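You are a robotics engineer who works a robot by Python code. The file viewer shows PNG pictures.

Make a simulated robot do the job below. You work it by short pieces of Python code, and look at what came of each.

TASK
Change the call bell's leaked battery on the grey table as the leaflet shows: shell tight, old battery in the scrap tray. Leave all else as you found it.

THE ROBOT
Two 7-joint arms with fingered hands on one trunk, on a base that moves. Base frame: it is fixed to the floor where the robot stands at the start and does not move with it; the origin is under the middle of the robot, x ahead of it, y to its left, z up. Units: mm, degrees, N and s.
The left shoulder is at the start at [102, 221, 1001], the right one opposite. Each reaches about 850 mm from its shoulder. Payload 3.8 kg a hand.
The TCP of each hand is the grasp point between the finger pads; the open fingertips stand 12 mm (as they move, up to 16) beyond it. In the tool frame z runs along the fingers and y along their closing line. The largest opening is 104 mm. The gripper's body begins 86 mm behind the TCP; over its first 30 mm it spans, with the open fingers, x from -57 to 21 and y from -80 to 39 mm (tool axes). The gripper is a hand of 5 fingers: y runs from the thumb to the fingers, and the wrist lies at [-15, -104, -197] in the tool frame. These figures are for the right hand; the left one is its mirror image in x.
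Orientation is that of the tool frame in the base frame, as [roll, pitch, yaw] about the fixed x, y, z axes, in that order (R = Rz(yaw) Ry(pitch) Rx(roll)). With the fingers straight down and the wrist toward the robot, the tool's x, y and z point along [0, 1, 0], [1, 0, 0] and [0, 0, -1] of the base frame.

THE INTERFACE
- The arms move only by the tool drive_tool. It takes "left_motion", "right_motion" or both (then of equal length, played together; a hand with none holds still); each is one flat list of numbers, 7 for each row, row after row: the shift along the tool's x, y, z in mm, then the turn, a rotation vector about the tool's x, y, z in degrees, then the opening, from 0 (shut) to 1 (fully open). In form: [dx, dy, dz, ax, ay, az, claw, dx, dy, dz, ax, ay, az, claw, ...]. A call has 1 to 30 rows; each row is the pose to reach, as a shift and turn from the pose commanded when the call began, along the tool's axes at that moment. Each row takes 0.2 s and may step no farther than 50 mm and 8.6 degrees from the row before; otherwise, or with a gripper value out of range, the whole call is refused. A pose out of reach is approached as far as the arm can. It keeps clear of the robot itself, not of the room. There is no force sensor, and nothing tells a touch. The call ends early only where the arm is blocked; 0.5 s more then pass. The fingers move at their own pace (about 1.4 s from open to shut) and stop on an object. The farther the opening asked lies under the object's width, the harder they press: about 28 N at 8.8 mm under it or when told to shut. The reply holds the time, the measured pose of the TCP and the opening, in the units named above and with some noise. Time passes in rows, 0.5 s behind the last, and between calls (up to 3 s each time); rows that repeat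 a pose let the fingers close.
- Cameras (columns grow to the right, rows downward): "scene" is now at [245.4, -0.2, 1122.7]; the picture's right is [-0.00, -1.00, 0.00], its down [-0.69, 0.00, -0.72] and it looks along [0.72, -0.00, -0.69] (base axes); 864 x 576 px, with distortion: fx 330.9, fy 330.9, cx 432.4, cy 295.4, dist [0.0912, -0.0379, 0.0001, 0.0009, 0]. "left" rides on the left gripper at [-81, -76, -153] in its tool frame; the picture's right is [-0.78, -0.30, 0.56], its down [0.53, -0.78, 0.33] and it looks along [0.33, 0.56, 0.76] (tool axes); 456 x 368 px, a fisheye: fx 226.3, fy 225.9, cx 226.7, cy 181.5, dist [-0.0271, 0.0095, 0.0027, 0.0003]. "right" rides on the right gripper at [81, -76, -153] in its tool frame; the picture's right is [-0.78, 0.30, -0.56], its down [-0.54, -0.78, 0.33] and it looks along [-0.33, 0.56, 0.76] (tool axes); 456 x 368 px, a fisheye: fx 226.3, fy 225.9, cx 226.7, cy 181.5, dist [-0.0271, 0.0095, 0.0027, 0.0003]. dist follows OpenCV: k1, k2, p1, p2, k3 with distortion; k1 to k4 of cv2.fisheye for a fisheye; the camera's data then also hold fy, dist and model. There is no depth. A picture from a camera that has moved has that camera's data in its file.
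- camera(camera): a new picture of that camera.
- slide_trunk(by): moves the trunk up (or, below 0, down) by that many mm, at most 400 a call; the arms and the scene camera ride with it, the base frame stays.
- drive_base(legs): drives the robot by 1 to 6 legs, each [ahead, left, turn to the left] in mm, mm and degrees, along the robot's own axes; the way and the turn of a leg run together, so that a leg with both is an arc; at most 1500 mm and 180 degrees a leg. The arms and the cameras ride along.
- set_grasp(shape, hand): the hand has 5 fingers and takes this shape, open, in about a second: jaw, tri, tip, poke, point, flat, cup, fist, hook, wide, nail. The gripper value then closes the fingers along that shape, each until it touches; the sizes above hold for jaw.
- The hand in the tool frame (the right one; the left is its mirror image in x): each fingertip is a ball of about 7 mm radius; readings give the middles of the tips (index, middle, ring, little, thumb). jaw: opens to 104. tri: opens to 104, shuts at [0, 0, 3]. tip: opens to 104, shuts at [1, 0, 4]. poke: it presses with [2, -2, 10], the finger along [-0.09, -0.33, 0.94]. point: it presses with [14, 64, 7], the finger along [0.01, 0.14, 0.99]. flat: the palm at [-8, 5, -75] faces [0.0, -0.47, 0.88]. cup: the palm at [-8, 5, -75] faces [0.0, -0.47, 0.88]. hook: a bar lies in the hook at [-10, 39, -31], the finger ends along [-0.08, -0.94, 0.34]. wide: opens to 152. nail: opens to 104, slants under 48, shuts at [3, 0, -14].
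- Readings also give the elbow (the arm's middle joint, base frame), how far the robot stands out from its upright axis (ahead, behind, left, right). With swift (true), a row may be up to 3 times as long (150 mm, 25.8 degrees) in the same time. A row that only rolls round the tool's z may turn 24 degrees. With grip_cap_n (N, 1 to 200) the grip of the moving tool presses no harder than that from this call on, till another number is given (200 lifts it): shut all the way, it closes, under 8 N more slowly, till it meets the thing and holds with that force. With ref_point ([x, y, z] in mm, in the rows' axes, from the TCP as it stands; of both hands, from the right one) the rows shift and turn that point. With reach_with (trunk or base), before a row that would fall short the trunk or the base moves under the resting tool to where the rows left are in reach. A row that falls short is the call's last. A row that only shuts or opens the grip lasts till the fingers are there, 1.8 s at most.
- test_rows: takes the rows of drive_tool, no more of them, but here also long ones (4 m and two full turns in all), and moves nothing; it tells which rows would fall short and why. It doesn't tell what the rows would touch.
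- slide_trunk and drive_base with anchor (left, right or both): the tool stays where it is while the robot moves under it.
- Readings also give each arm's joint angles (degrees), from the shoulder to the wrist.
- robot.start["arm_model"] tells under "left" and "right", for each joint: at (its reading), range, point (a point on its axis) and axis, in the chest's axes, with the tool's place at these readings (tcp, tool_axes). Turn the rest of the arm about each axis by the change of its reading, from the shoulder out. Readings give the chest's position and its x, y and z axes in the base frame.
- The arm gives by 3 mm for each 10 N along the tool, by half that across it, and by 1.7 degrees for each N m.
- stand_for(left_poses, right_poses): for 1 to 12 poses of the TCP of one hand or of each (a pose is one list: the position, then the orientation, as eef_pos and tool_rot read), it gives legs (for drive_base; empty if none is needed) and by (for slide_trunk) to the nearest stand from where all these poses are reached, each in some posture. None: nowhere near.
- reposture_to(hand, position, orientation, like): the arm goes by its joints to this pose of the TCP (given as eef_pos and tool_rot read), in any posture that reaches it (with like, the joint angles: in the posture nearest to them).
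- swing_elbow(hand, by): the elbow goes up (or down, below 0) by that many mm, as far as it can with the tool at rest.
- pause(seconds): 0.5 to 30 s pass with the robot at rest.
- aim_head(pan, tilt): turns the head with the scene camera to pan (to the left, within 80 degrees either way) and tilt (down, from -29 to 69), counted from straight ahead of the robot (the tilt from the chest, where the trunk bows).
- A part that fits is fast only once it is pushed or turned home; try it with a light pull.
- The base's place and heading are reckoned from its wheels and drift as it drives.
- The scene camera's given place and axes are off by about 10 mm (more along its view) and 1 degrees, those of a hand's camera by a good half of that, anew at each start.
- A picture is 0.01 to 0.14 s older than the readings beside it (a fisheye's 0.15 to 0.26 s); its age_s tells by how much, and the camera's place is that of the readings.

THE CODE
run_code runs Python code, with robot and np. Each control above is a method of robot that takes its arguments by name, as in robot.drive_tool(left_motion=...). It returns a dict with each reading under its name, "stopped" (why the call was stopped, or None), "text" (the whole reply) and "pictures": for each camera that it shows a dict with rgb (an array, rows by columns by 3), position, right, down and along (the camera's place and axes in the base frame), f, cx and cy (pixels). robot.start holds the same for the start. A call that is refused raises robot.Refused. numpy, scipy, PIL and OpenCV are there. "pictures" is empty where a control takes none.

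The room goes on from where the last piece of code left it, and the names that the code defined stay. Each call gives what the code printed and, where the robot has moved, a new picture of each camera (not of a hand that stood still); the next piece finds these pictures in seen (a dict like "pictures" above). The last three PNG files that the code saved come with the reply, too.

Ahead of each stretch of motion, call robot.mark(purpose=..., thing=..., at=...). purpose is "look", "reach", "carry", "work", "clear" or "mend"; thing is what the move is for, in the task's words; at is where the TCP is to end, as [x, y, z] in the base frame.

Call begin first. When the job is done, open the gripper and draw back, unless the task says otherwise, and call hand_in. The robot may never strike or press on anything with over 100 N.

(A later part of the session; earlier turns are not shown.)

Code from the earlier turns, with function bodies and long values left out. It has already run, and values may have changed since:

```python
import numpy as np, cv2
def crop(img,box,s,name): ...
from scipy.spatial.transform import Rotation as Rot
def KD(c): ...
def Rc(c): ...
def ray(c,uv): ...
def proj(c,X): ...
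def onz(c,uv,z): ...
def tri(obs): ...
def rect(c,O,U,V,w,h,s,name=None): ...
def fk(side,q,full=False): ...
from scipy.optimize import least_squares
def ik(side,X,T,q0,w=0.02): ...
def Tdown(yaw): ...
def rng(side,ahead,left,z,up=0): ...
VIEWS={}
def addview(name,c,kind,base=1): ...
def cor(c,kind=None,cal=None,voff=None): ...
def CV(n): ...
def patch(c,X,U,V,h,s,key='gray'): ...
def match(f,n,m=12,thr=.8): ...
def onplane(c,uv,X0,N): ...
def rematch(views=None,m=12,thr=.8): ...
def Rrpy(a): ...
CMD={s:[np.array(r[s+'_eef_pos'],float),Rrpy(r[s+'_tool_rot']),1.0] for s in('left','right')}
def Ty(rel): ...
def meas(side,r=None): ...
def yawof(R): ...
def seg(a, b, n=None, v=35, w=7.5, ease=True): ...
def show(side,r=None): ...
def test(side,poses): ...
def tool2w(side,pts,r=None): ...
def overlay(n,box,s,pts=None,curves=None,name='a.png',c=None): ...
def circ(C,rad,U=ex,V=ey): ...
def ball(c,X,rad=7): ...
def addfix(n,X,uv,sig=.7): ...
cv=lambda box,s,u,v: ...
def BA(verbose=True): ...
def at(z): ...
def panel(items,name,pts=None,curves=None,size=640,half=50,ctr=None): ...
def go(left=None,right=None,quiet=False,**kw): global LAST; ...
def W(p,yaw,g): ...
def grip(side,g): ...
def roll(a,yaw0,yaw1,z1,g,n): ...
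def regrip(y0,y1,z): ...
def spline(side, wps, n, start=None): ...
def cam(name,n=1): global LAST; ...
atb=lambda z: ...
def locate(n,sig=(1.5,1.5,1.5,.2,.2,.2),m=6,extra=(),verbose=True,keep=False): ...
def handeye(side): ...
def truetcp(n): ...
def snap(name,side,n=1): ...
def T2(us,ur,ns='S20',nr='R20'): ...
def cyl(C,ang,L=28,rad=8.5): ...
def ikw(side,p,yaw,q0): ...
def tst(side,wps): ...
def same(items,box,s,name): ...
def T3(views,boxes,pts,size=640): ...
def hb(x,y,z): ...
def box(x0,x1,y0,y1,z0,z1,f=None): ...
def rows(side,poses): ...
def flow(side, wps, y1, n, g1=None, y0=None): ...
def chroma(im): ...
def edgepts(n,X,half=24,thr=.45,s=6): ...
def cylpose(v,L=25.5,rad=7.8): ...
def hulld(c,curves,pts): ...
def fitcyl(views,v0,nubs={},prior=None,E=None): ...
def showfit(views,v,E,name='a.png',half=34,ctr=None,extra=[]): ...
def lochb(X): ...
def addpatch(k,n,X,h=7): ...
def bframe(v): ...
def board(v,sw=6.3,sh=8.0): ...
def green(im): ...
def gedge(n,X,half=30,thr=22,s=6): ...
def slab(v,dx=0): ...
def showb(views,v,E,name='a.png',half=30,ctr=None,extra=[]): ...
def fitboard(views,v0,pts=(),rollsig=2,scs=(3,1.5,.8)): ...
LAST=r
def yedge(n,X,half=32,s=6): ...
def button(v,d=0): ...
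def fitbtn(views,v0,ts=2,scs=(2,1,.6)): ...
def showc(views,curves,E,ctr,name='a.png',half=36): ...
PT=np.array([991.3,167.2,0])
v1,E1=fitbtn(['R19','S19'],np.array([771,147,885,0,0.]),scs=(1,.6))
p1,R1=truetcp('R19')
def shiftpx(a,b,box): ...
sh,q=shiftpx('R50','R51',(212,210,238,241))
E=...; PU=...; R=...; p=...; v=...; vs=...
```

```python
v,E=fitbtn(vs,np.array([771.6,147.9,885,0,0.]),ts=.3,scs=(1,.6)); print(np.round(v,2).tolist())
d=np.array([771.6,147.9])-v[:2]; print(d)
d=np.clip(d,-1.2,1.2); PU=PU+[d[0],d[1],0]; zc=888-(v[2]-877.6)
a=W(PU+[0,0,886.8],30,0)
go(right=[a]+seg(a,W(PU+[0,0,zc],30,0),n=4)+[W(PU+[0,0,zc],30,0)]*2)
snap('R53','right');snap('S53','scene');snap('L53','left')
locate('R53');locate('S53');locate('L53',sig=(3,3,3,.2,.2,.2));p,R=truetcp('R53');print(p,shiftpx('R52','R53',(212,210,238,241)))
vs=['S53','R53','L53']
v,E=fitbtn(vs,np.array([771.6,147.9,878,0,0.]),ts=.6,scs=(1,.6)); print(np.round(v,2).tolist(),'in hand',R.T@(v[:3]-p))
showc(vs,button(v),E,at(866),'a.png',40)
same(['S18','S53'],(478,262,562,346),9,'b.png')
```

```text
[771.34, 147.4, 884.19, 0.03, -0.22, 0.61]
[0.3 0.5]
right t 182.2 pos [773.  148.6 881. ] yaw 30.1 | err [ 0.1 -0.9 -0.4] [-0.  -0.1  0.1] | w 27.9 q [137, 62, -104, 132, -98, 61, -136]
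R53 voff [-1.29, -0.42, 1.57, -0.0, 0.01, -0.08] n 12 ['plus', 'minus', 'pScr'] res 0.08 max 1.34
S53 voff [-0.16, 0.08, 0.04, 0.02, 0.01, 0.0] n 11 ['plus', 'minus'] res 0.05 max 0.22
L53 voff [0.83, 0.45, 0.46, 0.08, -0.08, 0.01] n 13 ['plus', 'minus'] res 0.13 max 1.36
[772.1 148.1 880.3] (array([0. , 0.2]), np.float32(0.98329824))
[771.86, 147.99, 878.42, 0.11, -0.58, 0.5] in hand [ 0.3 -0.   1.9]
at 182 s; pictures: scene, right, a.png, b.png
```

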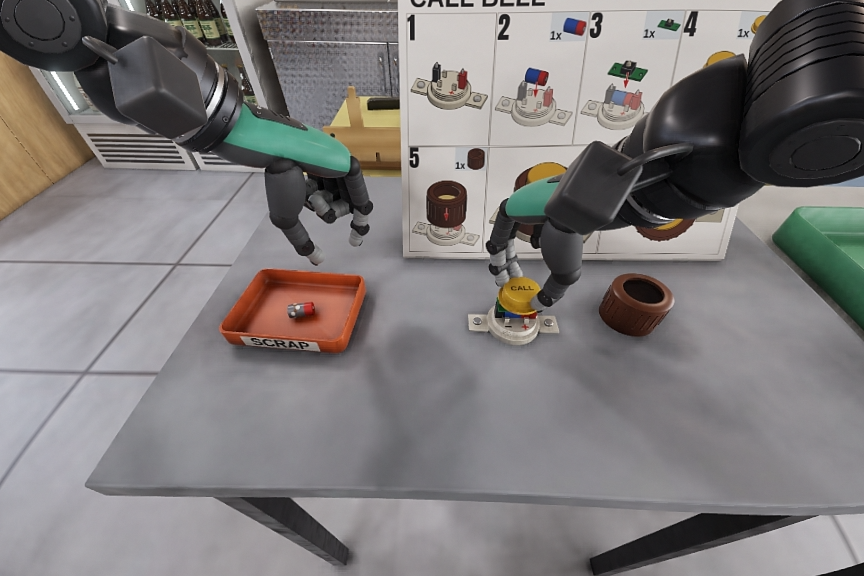

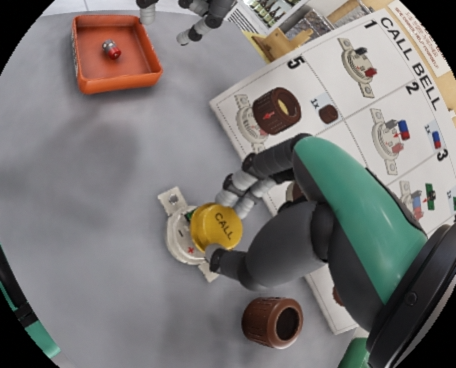

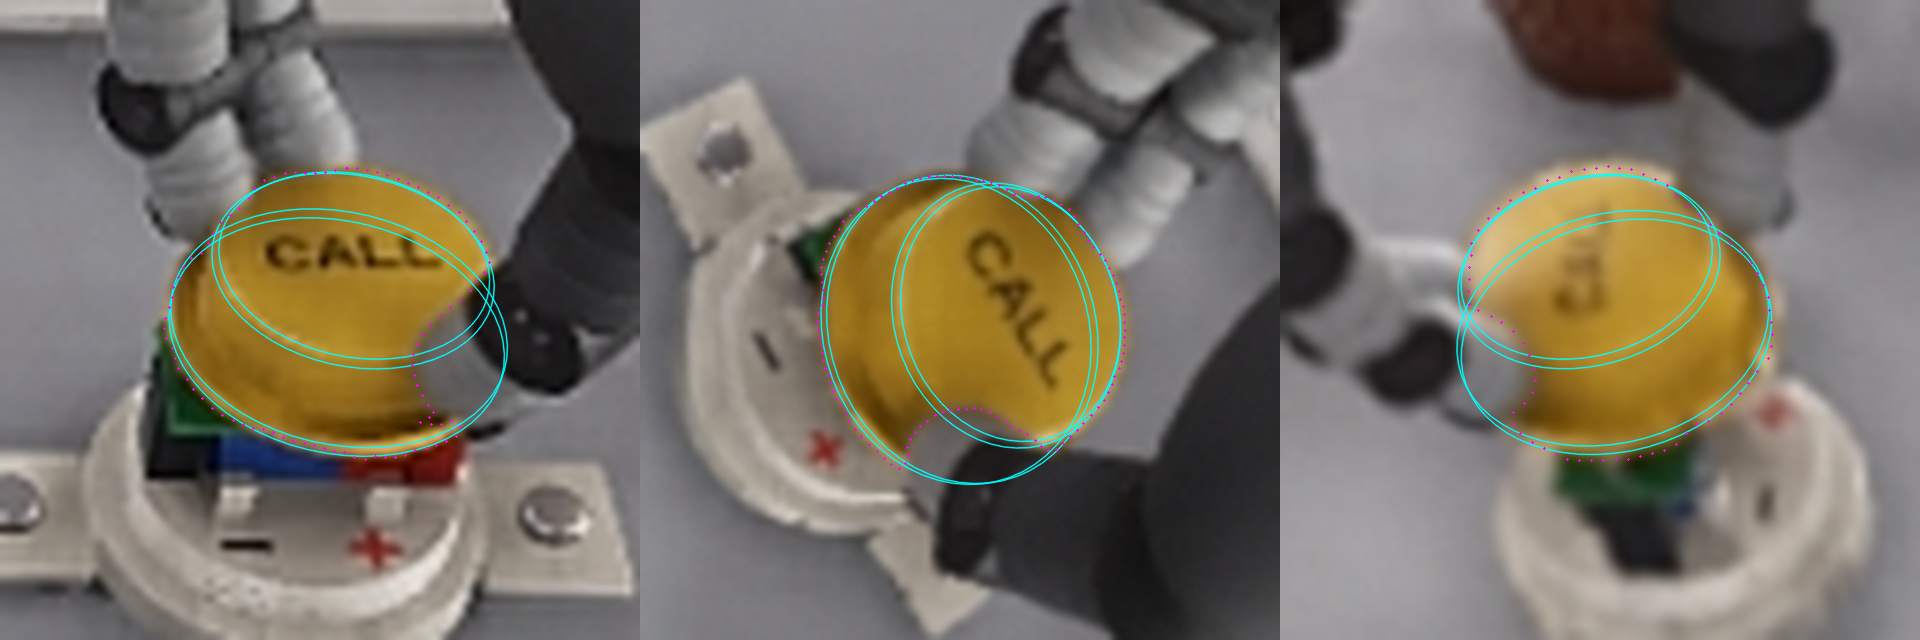

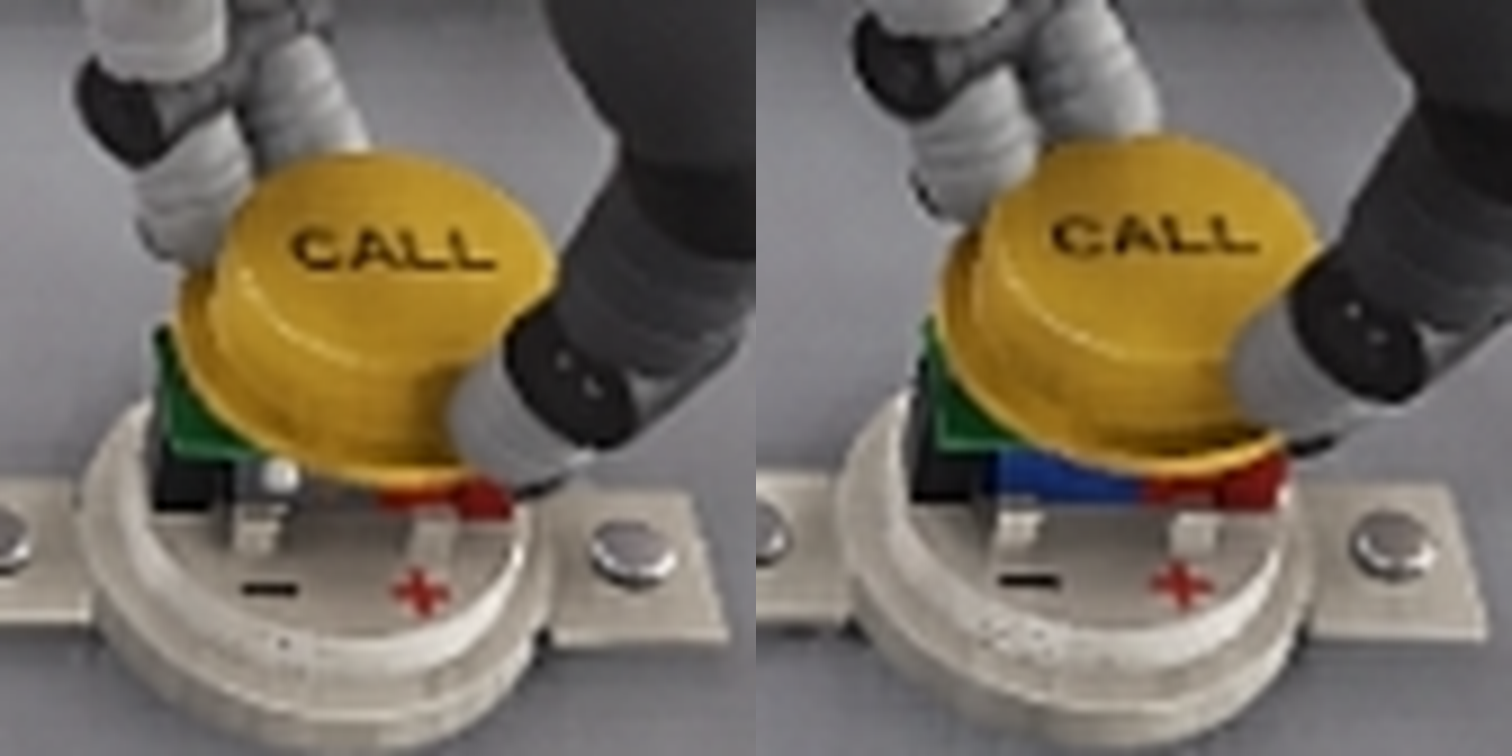

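```python
robot.mark(purpose='clear',thing='button',at=[780,150,900])
go(right=[W(PU+[-.2,0,zc-.8],30,0),W(PU+[-.2,0,zc-.8],30,.52)],quiet=True)
robot.mark(purpose='reach',thing='shell',at=[905,159,851])
PS=np.array([905.0,159.6,0])
go(right=spline('right',[(PU+[1,0,899],30,.56),([835,154,908],26,.72),(PS+[-8,0,900],21,.8),(PS+[0,0,885],20,.8)],9)+[W(PS+[0,0,885],20,.8)]*2)
snap('R54','right');snap('S54','scene');snap('L54','left')
locate('R54');locate('S54');locate('L54',sig=(3,3,3,.2,.2,.2));p,R=truetcp('R54');print(p,p-CMD['right'][0])
vs=['S54','R54','L54']
v,E=fitbtn(vs,np.array([771.6,147.9,878,0,0.]),ts=2,scs=(1,.6)); print('button',np.round(v,2).tolist()); VBT=v.copy()
showc(vs,button(v),E,at(862),'a.png',40)
def bedge(n,X,half=42,s=5):
    c=CV(n); u=proj(c,X); h=int(half*c['f']/np.linalg.norm(X-c['position'])*1.35); x0,y0=max(int(u[0])-h,0),max(int(u[1])-h,0)
    im=c['rgb'][y0:y0+2*h,x0:x0+2*h].astype(np.float32); g=(im[...,0]-np.maximum(im[...,1],im[...,2]))/(im[...,0]+25); g[(im[...,1]-im[...,2])>35]=0; g[g>.62]=0
    m=cv2.resize(g,None,fx=s,fy=s,interpolation=cv2.INTER_LINEAR); mk=(m>.17).astype(np.uint8); mk=cv2.morphologyEx(mk,cv2.MORPH_OPEN,np.ones((7,7),np.uint8))
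    cs,_=cv2.findContours(mk,cv2.RETR_EXTERNAL,cv2.CHAIN_APPROX_NONE); k=max(cs,key=cv2.contourArea)[:,0].astype(float); return (k[::10]+.5)/s-.5+[x0,y0]
def shell(v,d=0):
    Rm=Rot.from_euler('xy',v[3:5],degrees=True).as_matrix(); U,V,Z=Rm.T; c=np.array(v[:3])
    return [circ(c,28.6+d,U,V),circ(c+Z*36,29+d,U,V),circ(c+Z*40,27.8+d,U,V),circ(c+Z*42,25+d,U,V)]
def fitshell(views,v0,ts=1,scs=(1.5,.7)):
    E={n:bedge(n,v0[:3]+[0,0,21]) for n in views}; cams={n:CV(n) for n in views}
    def res(v,sc):
        cu=shell(v,v[5]); o=[]
        for n in views:
            d=hulld(cams[n],cu,E[n]); o.append(np.where(d<0,sc*d/np.sqrt(d*d+sc*sc),2*sc*d/np.sqrt(d*d+4*sc*sc)))
        o.append([v[5]/.3,v[3]/ts,v[4]/ts]); return np.concatenate(o)
    v=np.r_[v0[:5],0.]
    for sc in scs: v=least_squares(res,v,args=(sc,),x_scale=[1,1,1,3,3,.3]).x
    return v,E
v,E=fitshell(['R54','R49','S52'],np.array([905,158.5,821.3,0,0.]),ts=.3); print('shell',np.round(v,2).tolist()); VSH=v.copy()
showc(['R54','R49','S52'],shell(v),E,v[:3]+[0,0,21],'b.png',46)
locate('S2',verbose=False) if False else None
v,E=fitshell(['R2','R3','R4','S2'],np.array([771.3,148,829,0,0.]),ts=.3); print('shell tight at start',np.round(v,2).tolist()); VSH0=v.copy()
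```

```text
right t 186.2 pos [905.5 159.  884.2] yaw 20.4 | err [ 0.5 -0.6 -0.8] [ 0.2 -0.2  0.4] | w 82.7 q [136, 83, -102, 131, -96, 66, -151]
R54 voff [-0.1, -0.38, 1.72, -0.0, -0.02, -0.12] n 9 ['plus'] res 0.08 max 0.25
S54 voff [-0.07, -0.02, 0.04, 0.0, 0.01, 0.0] n 17 ['plus', 'minus'] res 0.05 max 0.22
L54 voff [0.61, 0.36, 0.56, 0.05, -0.03, 0.04] n 16 ['plus', 'minus'] res 0.17 max 1.32
[905.3 159.3 883. ] [ 0.3 -0.3 -2. ]
button [771.24, 147.31, 877.76, 0.72, 0.1, 0.43]
shell [903.88, 158.97, 821.36, -0.05, -0.05, 0.48]
shell tight at start [771.41, 147.65, 829.86, -0.0, -0.05, 0.1]
at 186 s; pictures: scene, right, a.png, b.png
```

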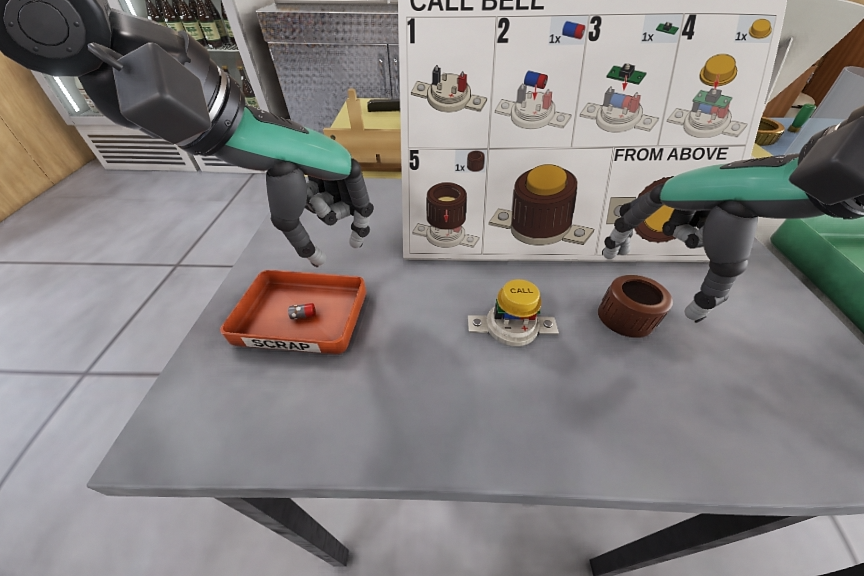

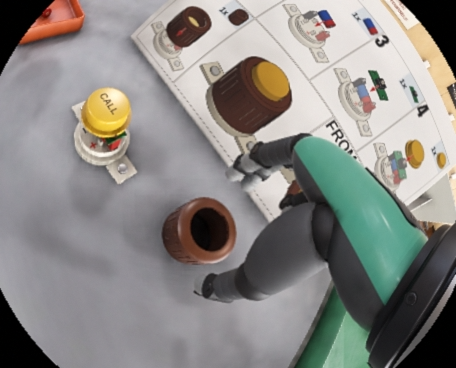

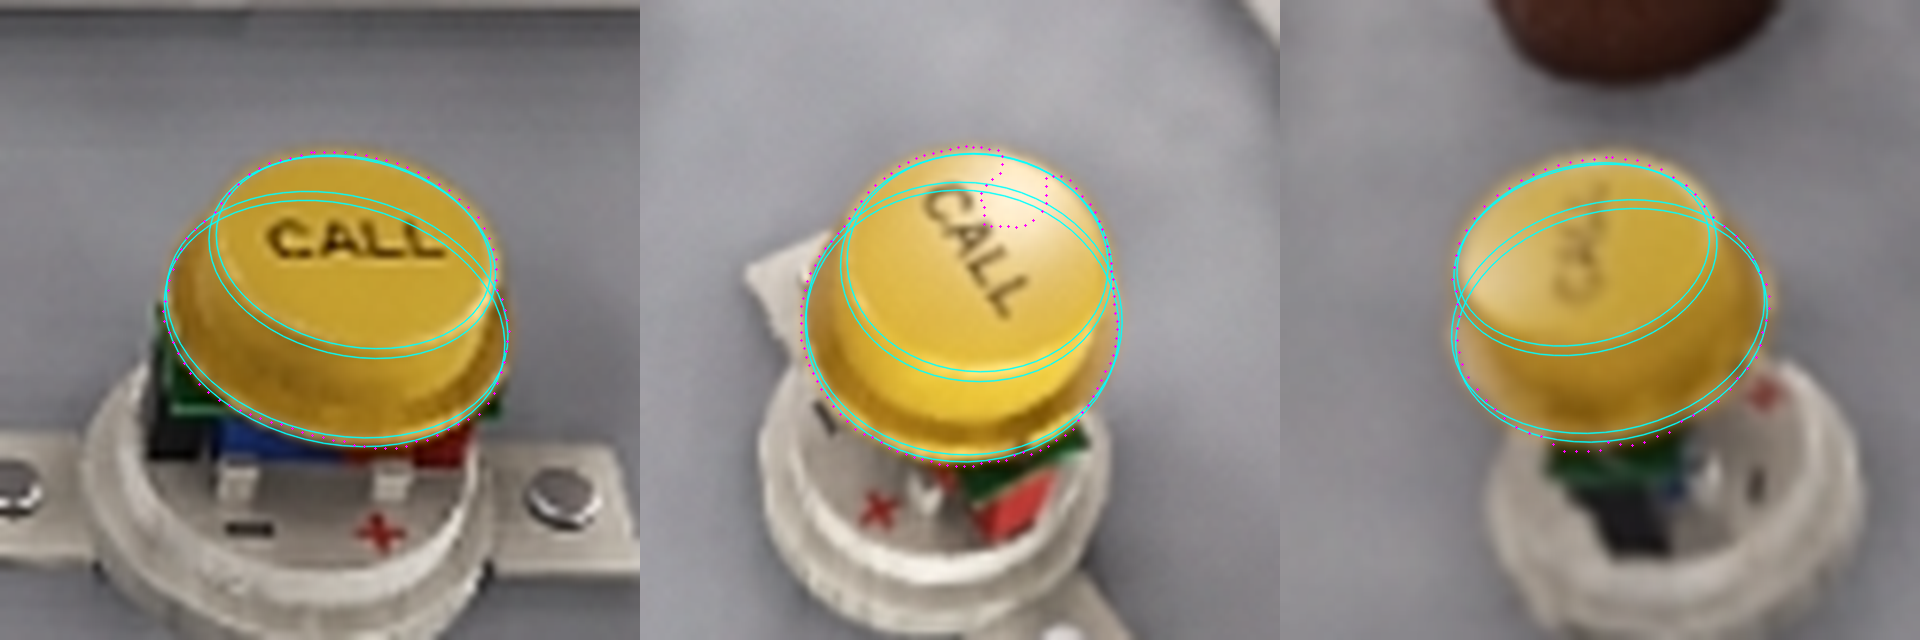

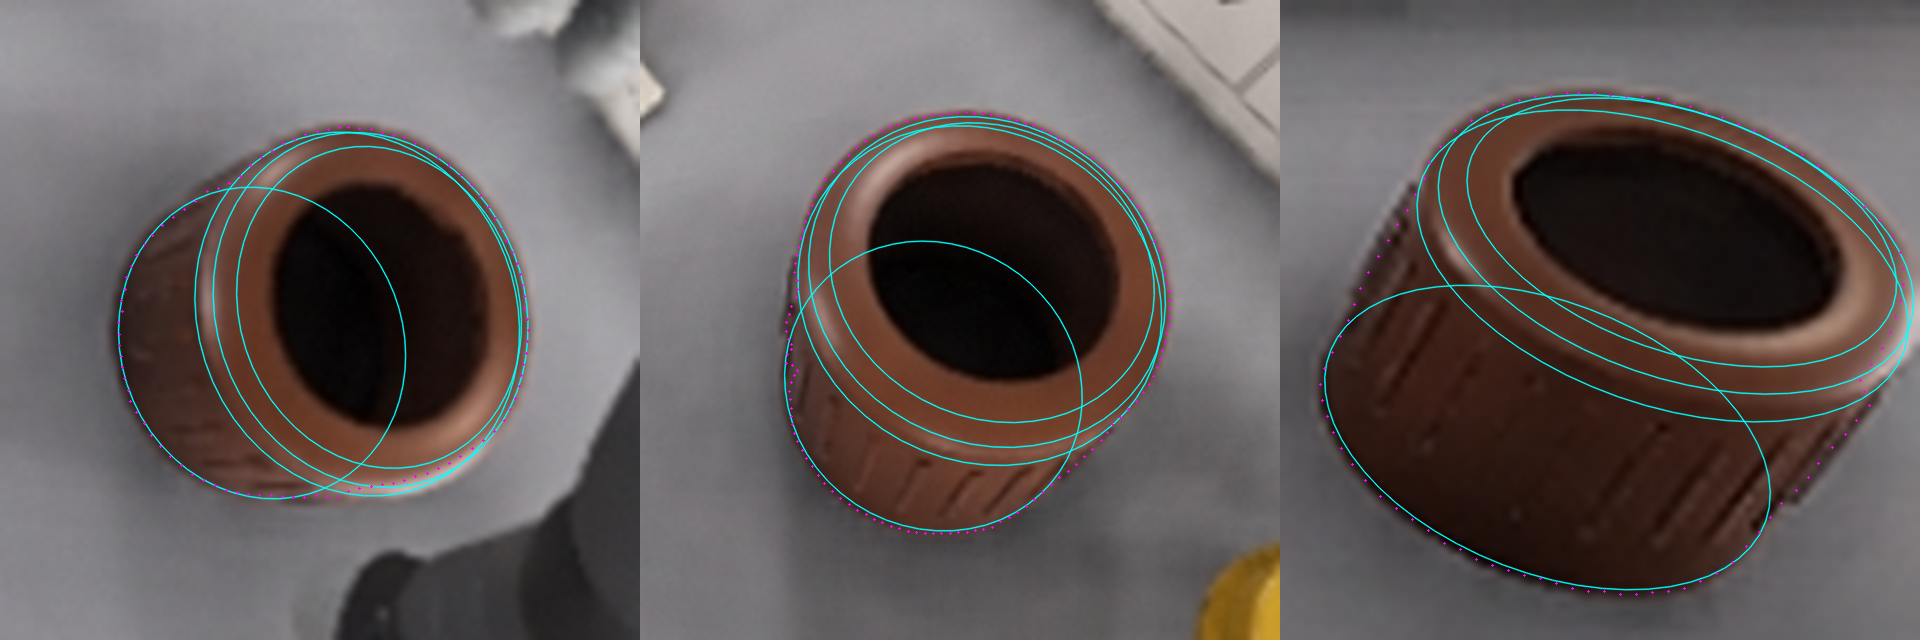

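```python
PS=np.array([904.2,159.8,0])
go(right=seg(CMD['right'],W(PS+[0,0,850.5],20,.72),n=4))
go(right=grip('right',0),grip_cap_n=200); print(LAST['right_fingertips'])
snap('R55','right')
robot.mark(purpose='carry',thing='shell',at=[771.4,147.8,865])
PH=np.array([772.3,148.9,0])
go(right=spline('right',[(PS+[-2,0,885],21,0),([865,156,922],30,0),(PH+[18,2,927],46,0),(PH+[0,0,916],50,0)],12)+[W(PH+[0,0,916],50,0)]*3)
print(LAST['right_fingertips'])
snap('R56','right');snap('S56','scene');snap('L56','left')
locate('R56');locate('S56');locate('L56',sig=(3,3,3,.2,.2,.2));p,R=truetcp('R56');print(p,p-CMD['right'][0])
vs=['S56','R56','L56']
v,E=fitshell(vs,np.array([771.3,147.8,886,0,0.]),ts=2); print('shell',np.round(v,2).tolist(),'in hand',R.T@(v[:3]-p))
showc(vs,shell(v),E,at(895),'a.png',52)
same(['R13','R55','R56'],(165,170,275,280),6,'b.png')
```

```text
right t 187.5 pos [903.8 158.8 852.1] yaw 20.4 | err [-0.4 -1.   1.6] [ 0.2 -0.2  0.4] | w 70.5 q [132, 84, -104, 132, -101, 62, -149]
right t 189.1 pos [903.5 159.  851.9] yaw 20.4 | err [-0.7 -0.8  1.4] [ 0.2 -0.2  0.4] | w 48.4 q [132, 84, -104, 132, -101, 62, -149]
[[7.9, 32.2, 4.1], [-8.8, 30.1, 4.6], [-24.6, -7.0, -57.4], [-35.5, -7.4, -64.5], [0.1, -34.2, 2.6]]
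right t 192.2 pos [771.5 147.7 915.9] yaw 50.2 | err [-0.8 -1.2 -0.1] [-0.   0.1  0.2] | w 43.3 q [138, 62, -100, 125, -78, 59, -167]
[[8.6, 31.1, 3.7], [-9.6, 30.5, 4.0], [-25.5, -4.1, -65.4], [-36.9, -6.1, -70.3], [1.4, -33.8, 3.1]]
R56 voff [-0.71, 0.84, 0.86, -0.04, -0.07, -0.08] n 8 ['plus', 'minus'] res 0.31 max 1.36
S56 voff [0.18, 0.26, 0.31, 0.06, -0.01, -0.02] n 14 ['plus', 'minus'] res 0.07 max 0.55
L56 voff [0.92, 0.3, 0.65, 0.07, -0.07, -0.04] n 13 ['plus', 'minus'] res 0.15 max 1.39
[771.6 148.4 915.1] [-0.7 -0.5 -0.9]
shell [772.03, 146.76, 886.78, 0.31, -1.93, 0.23] in hand [ 1.  -1.4 28.3]
at 192 s; pictures: scene, right, a.png, b.png
```

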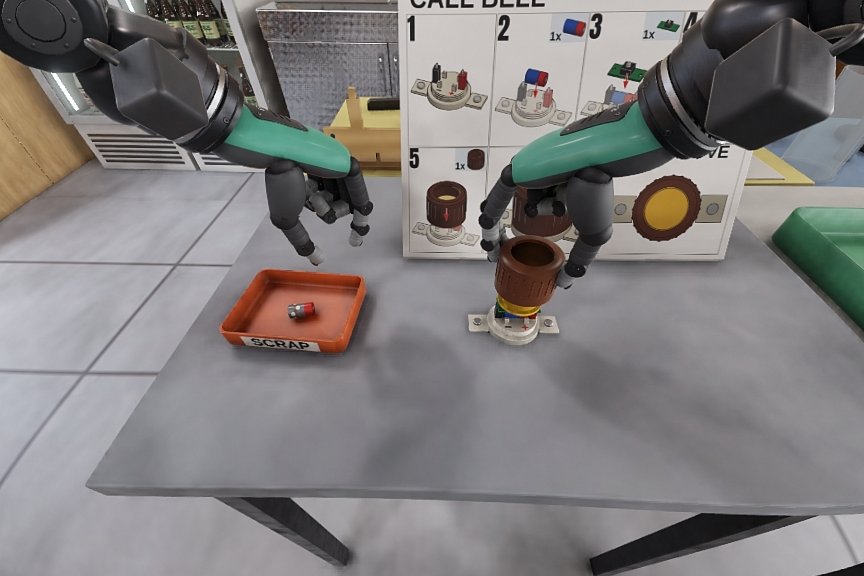

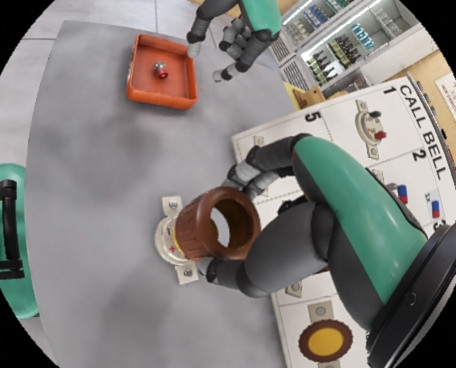

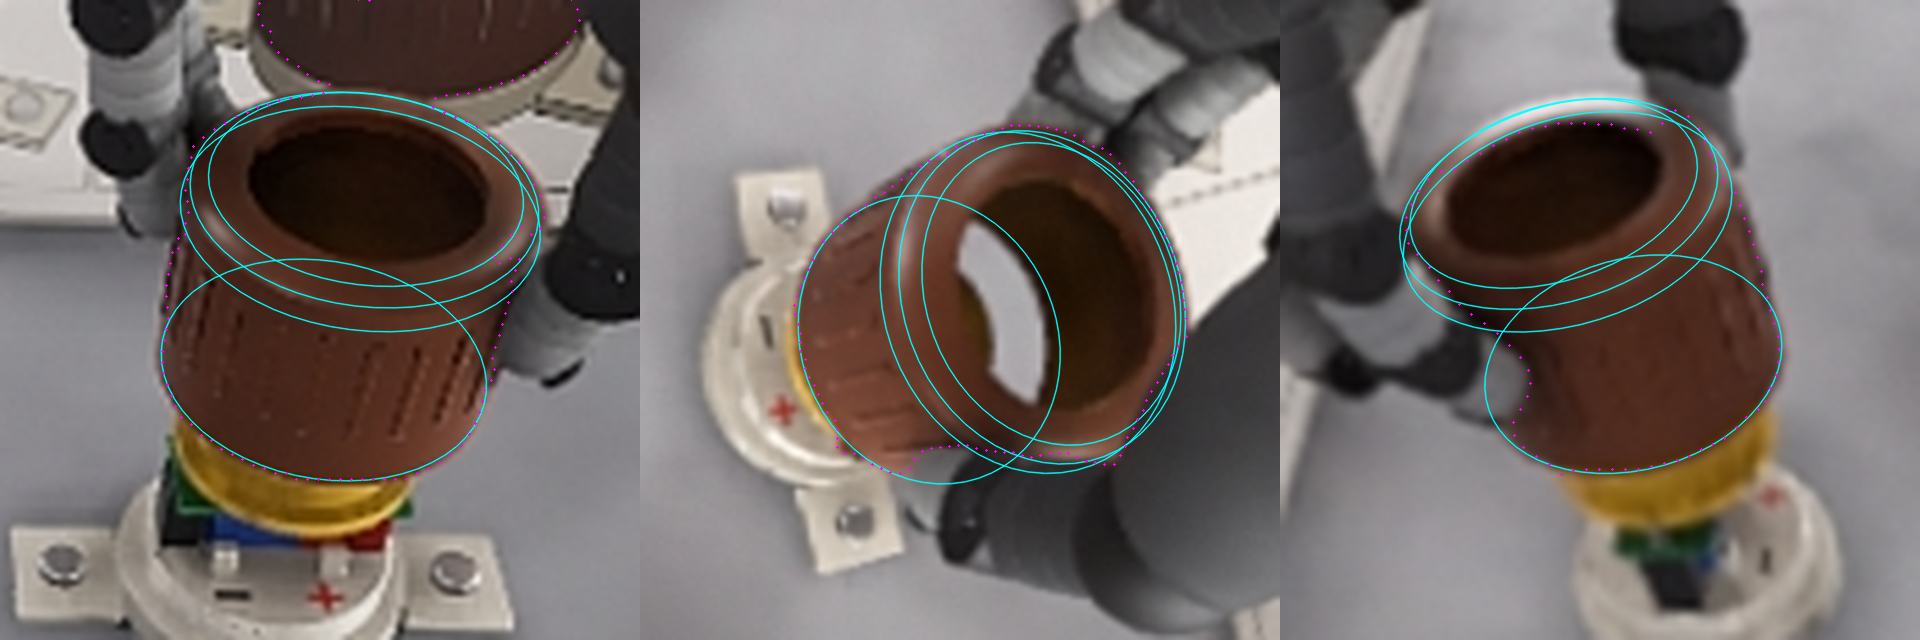

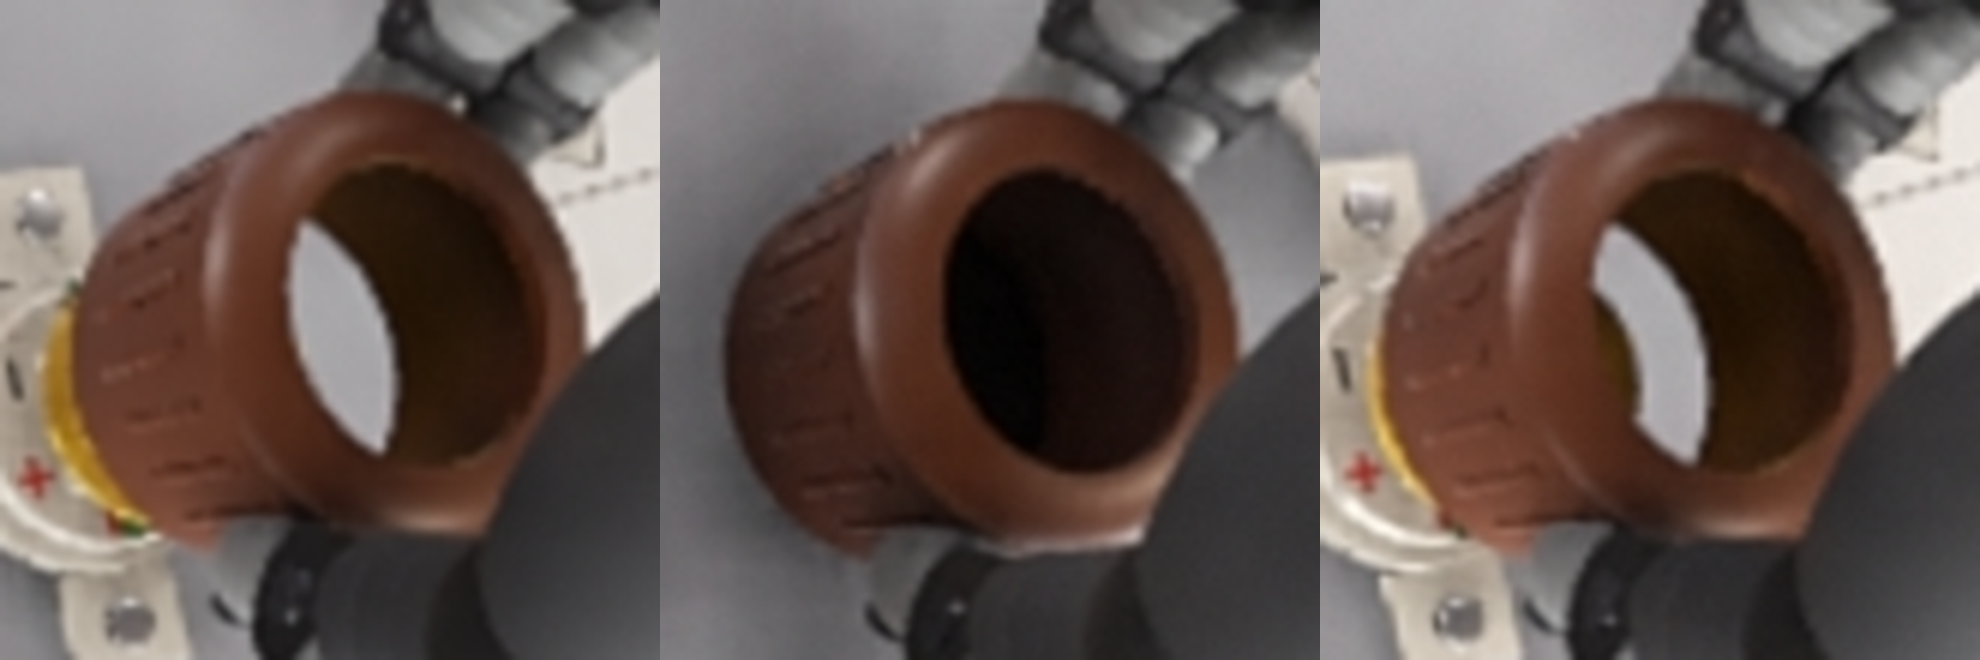

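```python
PH=np.array([772.0,149.8,0])
a=W(PH+[0,0,908],50,0)
go(right=seg(CMD['right'],a,n=2,ease=False)+seg(a,W(PH+[0,0,870],50,0),n=10,ease=False)+[W(PH+[0,0,870],50,0)]*2)
print(LAST['right_fingertips'])
snap('R57','right');snap('S57','scene');snap('L57','left')
locate('R57');locate('S57');locate('L57',sig=(3,3,3,.2,.2,.2));p,R=truetcp('R57');print(p,p-CMD['right'][0])
vs=['S57','R57','L57']
v,E=fitshell(vs,np.array([771.3,147.8,841,0,0.]),ts=2); print('shell',np.round(v,2).tolist(),'in hand',R.T@(v[:3]-p))
showc(vs,shell(v),E,at(858),'a.png',50)
same(['S11','S57','S12'],(475,255,565,350),7,'b.png')
```

```text
right t 195.1 pos [771.7 148.6 870.2] yaw 50.2 | err [-0.3 -1.2  0.2] [-0.   0.1  0.2] | w 43.3 q [133, 64, -104, 127, -85, 54, -166]
[[8.6, 31.1, 3.7], [-9.6, 30.5, 4.0], [-25.5, -4.1, -65.4], [-36.9, -6.1, -70.3], [1.4, -33.8, 3.1]]
R57 voff [-0.76, 0.36, 0.9, 0.01, -0.07, -0.05] n 5 [] res 0.23 max 1.61
S57 voff [0.05, -0.03, -0.05, -0.01, -0.0, -0.01] n 9 [] res 0.04 max 0.17
L57 voff [0.87, -0.29, 0.65, 0.0, -0.05, -0.1] n 12 ['pScr'] res 0.19 max 1.35
[772.1 147.7 868.4] [ 0.1 -2.1 -1.6]
shell [772.14, 146.08, 840.28, -0.34, -1.39, 0.26] in hand [ 1.1 -1.  28.2]
at 195 s; pictures: scene, right, a.png, b.png
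```

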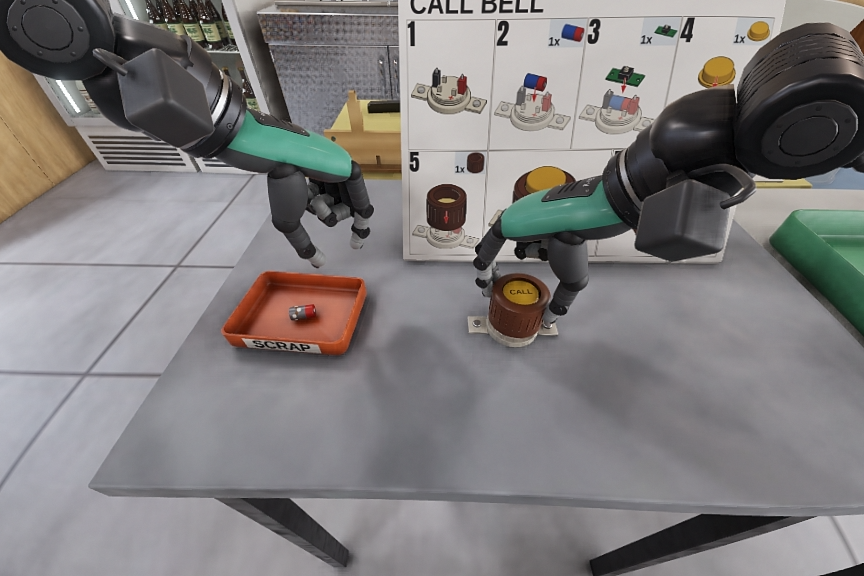

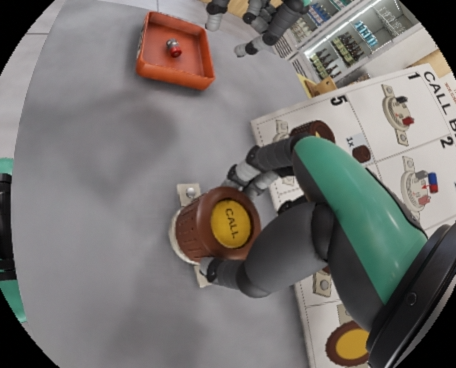

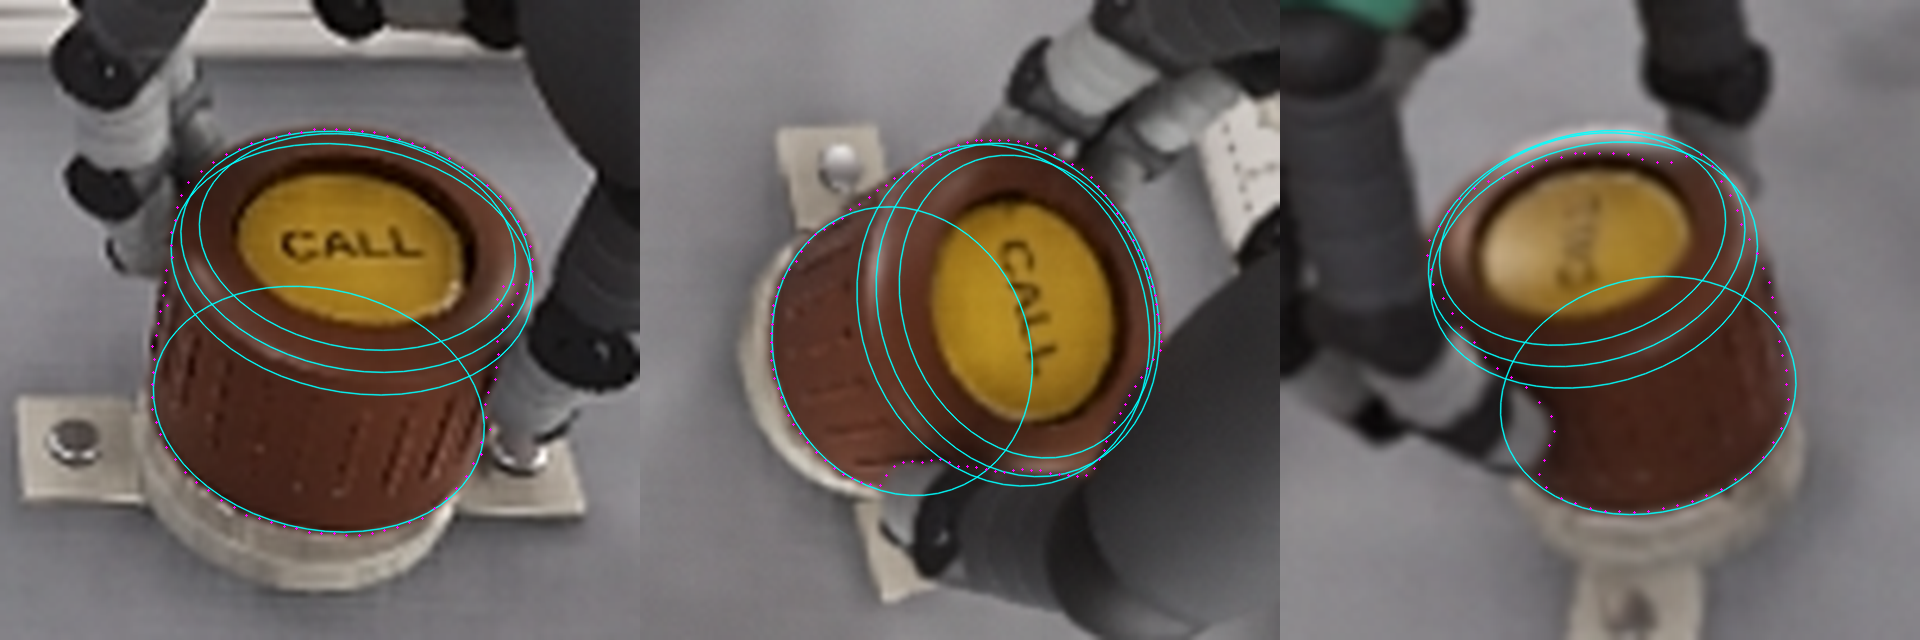

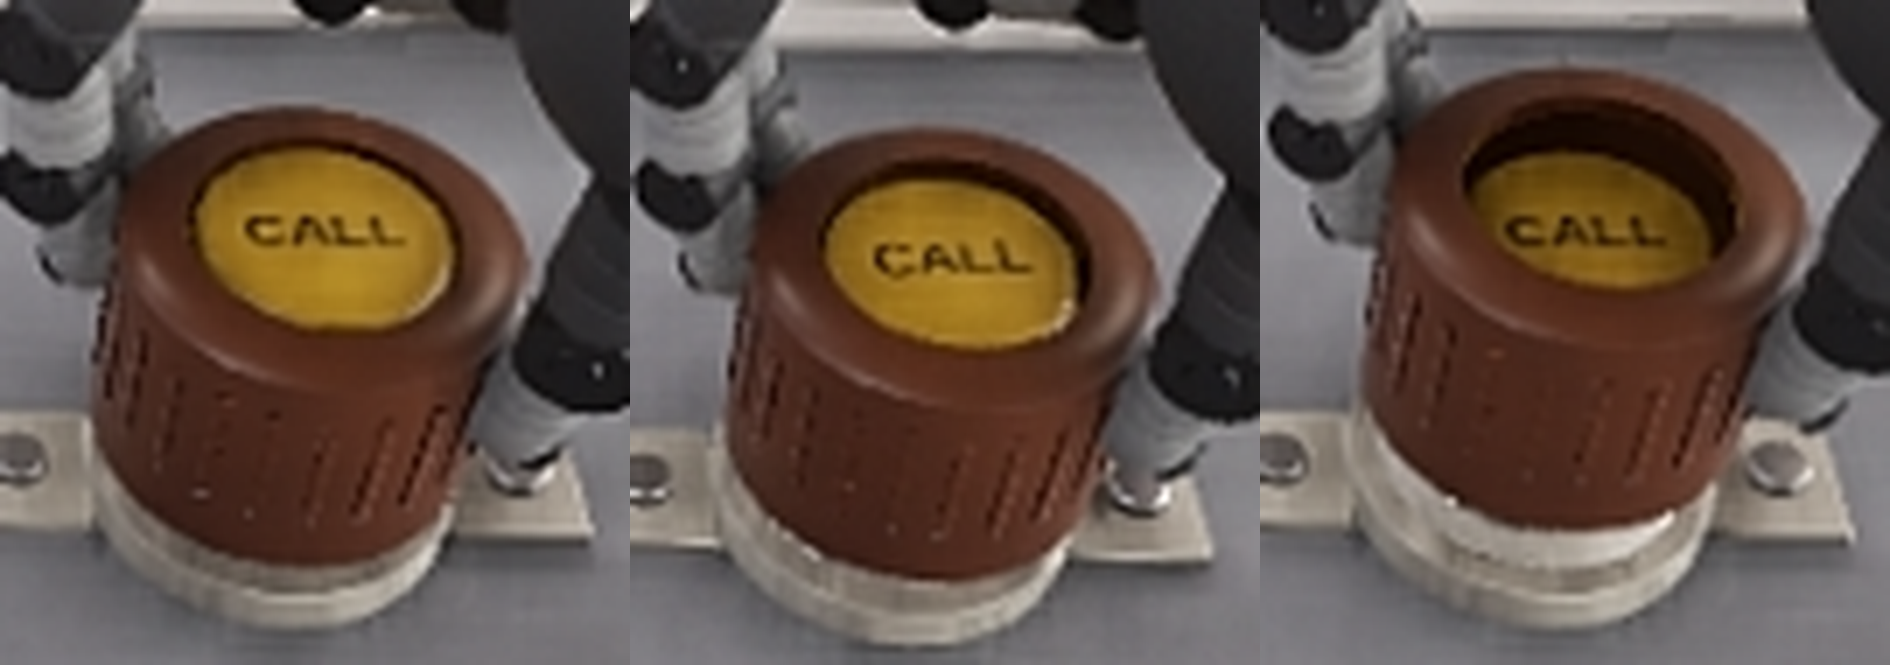

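```python
AX=np.array([771.4,147.8,0]); BIAS=np.array([-.2,-1.6,0])
def on_axis(yaw,z,g,off=(0,0)): return W(AX-BIAS-Ty(yaw)@np.array([off[0],off[1],0])+[0,0,z],yaw,g)
off=(1.0,-1.1)
print(on_axis(50,868,0,off)[0],CMD['right'][0])
go(right=[on_axis(50,869,0,off),on_axis(50,867,0,off),on_axis(50,865,0,off),on_axis(50,863.5,0,off),on_axis(50,863.5,0,off)])
snap('R58','right');snap('S58','scene');snap('L58','left')
def shellnow(i,z):
    vs=['S%s'%i,'R%s'%i,'L%s'%i]
    for n in vs: locate(n,sig=(3,3,3,.2,.2,.2) if n[0]=='L' else (1.5,1.5,1.5,.2,.2,.2),verbose=False)
    p,R=truetcp(vs[1]); v,E=fitshell(vs,np.array([771.4,147.7,z,0,0.]),ts=1.5); print('shell',np.round(v,2).tolist(),'in hand',R.T@(v[:3]-p),'tcp-cmd',p-CMD['right'][0]); return v
v=shellnow(58,836)
same(['S10','S57','S58'],(475,255,565,350),7,'b.png')
```

```text
[771.4 150.9 868. ] [772.  149.8 870. ]
right t 196.2 pos [770.4 147.6 865.1] yaw 50.2 | err [-1.  -3.3  1.6] [0.1 0.2 0.2] | w 43.4 q [132, 63, -104, 127, -86, 53, -166]
shell [771.86, 148.21, 835.25, -0.03, -1.3, 0.35] in hand [ 0.7 -1.  28.6] tcp-cmd [ 0.2 -1.5  0.3]
at 196 s; pictures: scene, right, b.png
```

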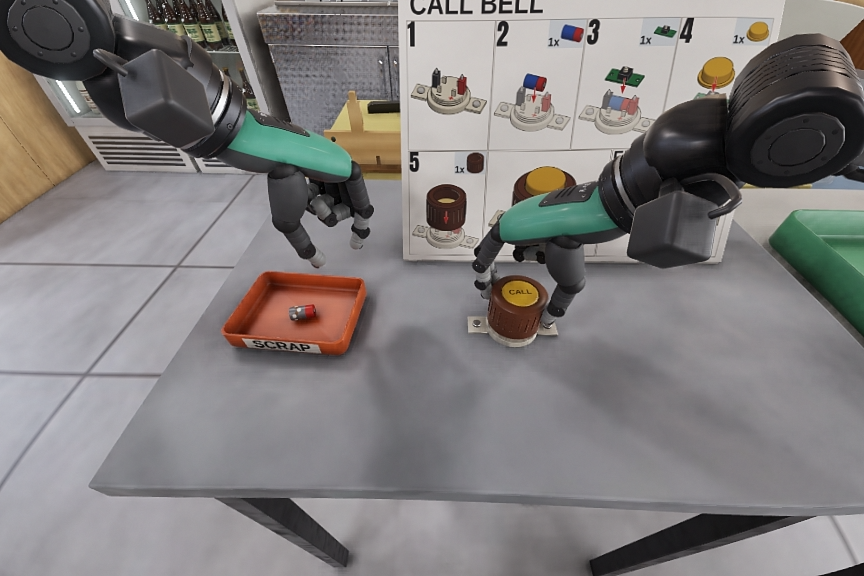

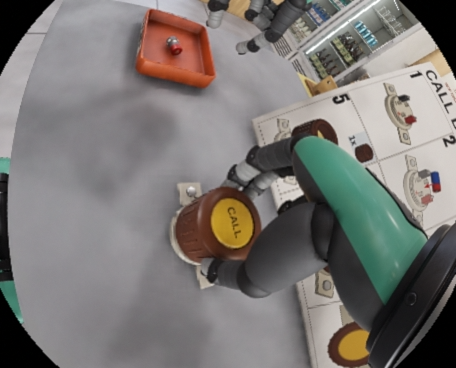

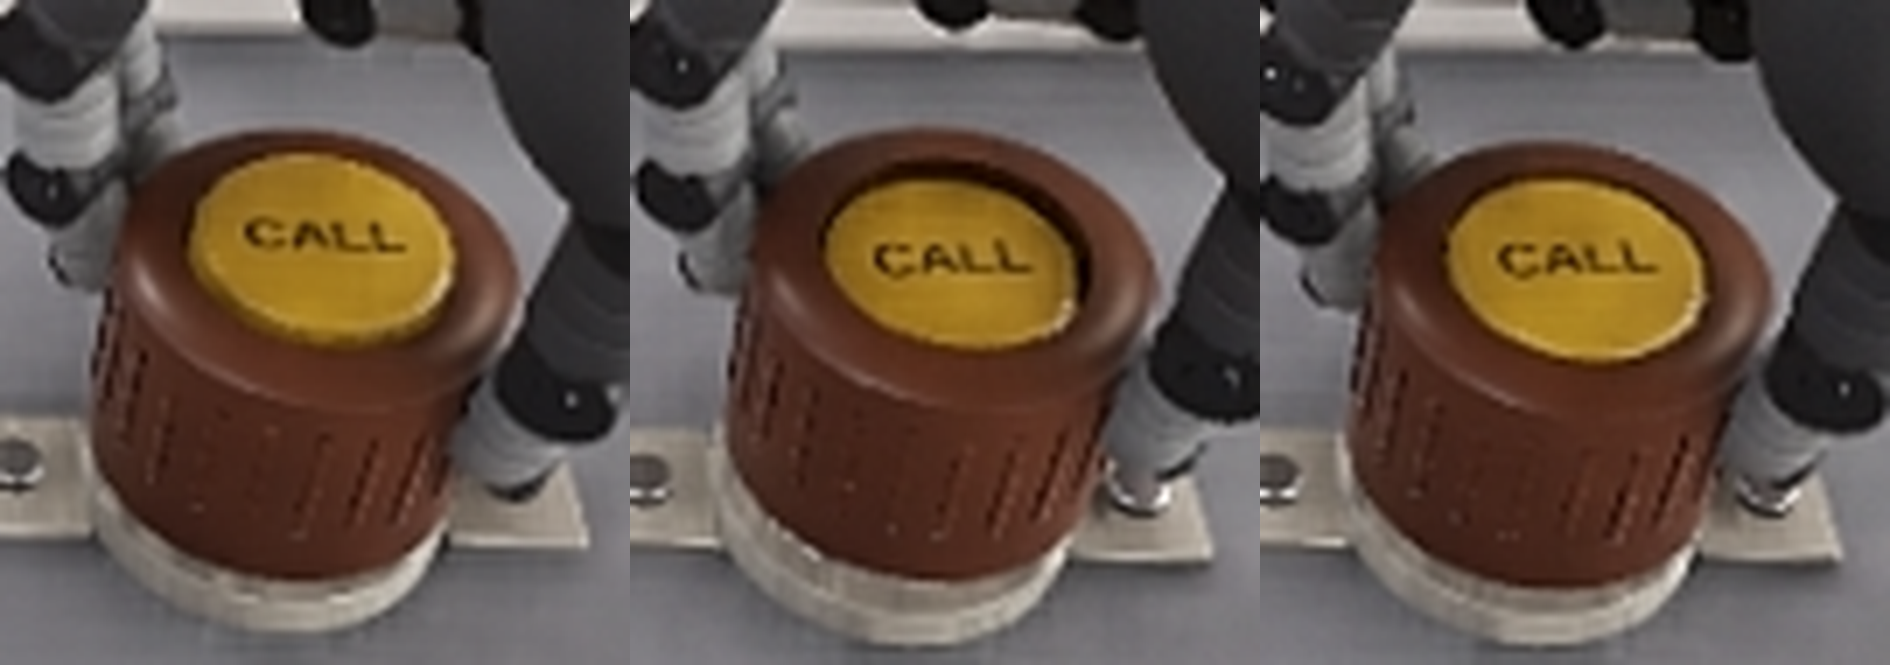

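```python
robot.mark(purpose='work',thing='shell (screw on)',at=[771.4,147.8,861])
def turn(y0,y1,z0,z1,g,n,off=(0,0)):
    out=[]
    for i in range(1,n+1):
        t=i/n;u=.6*t+.4*(3*t*t-2*t**3); out.append(on_axis(y0+(y1-y0)*u,z0+(z1-z0)*u,g,off))
    return out
BIAS=np.array([-.3,-1.3,0])
go(right=turn(50,-100,862.5,860.8,0,14,off)+[on_axis(-100,860.8,0,off)])
print(LAST['right_fingertips'])
snap('R59','right');snap('S59','scene');snap('L59','left')
v=shellnow(59,834)
same(['R58','R59'],(165,170,275,280),6,'a.png')
same(['S58','S59'],(475,255,565,350),7,'b.png')
```

```text
right t 199.6 pos [773.1 144.1 861.8] yaw -99.8 | err [ 0.5 -3.8  1. ] [ 0.4 -0.3  0.2] | w 43.2 q [146, 16, -120, 101, -64, 105, -12]
[[7.8, 31.1, 4.0], [-9.9, 29.7, 4.3], [-25.5, -4.1, -65.4], [-36.9, -6.1, -70.3], [1.3, -33.8, 3.2]]
shell [771.78, 147.99, 834.1, 0.29, -0.09, 0.14] in hand [ 1.4 -0.6 28.4] tcp-cmd [-0.5 -1.5  1.7]
at 200 s; pictures: scene, right, a.png, b.png
```

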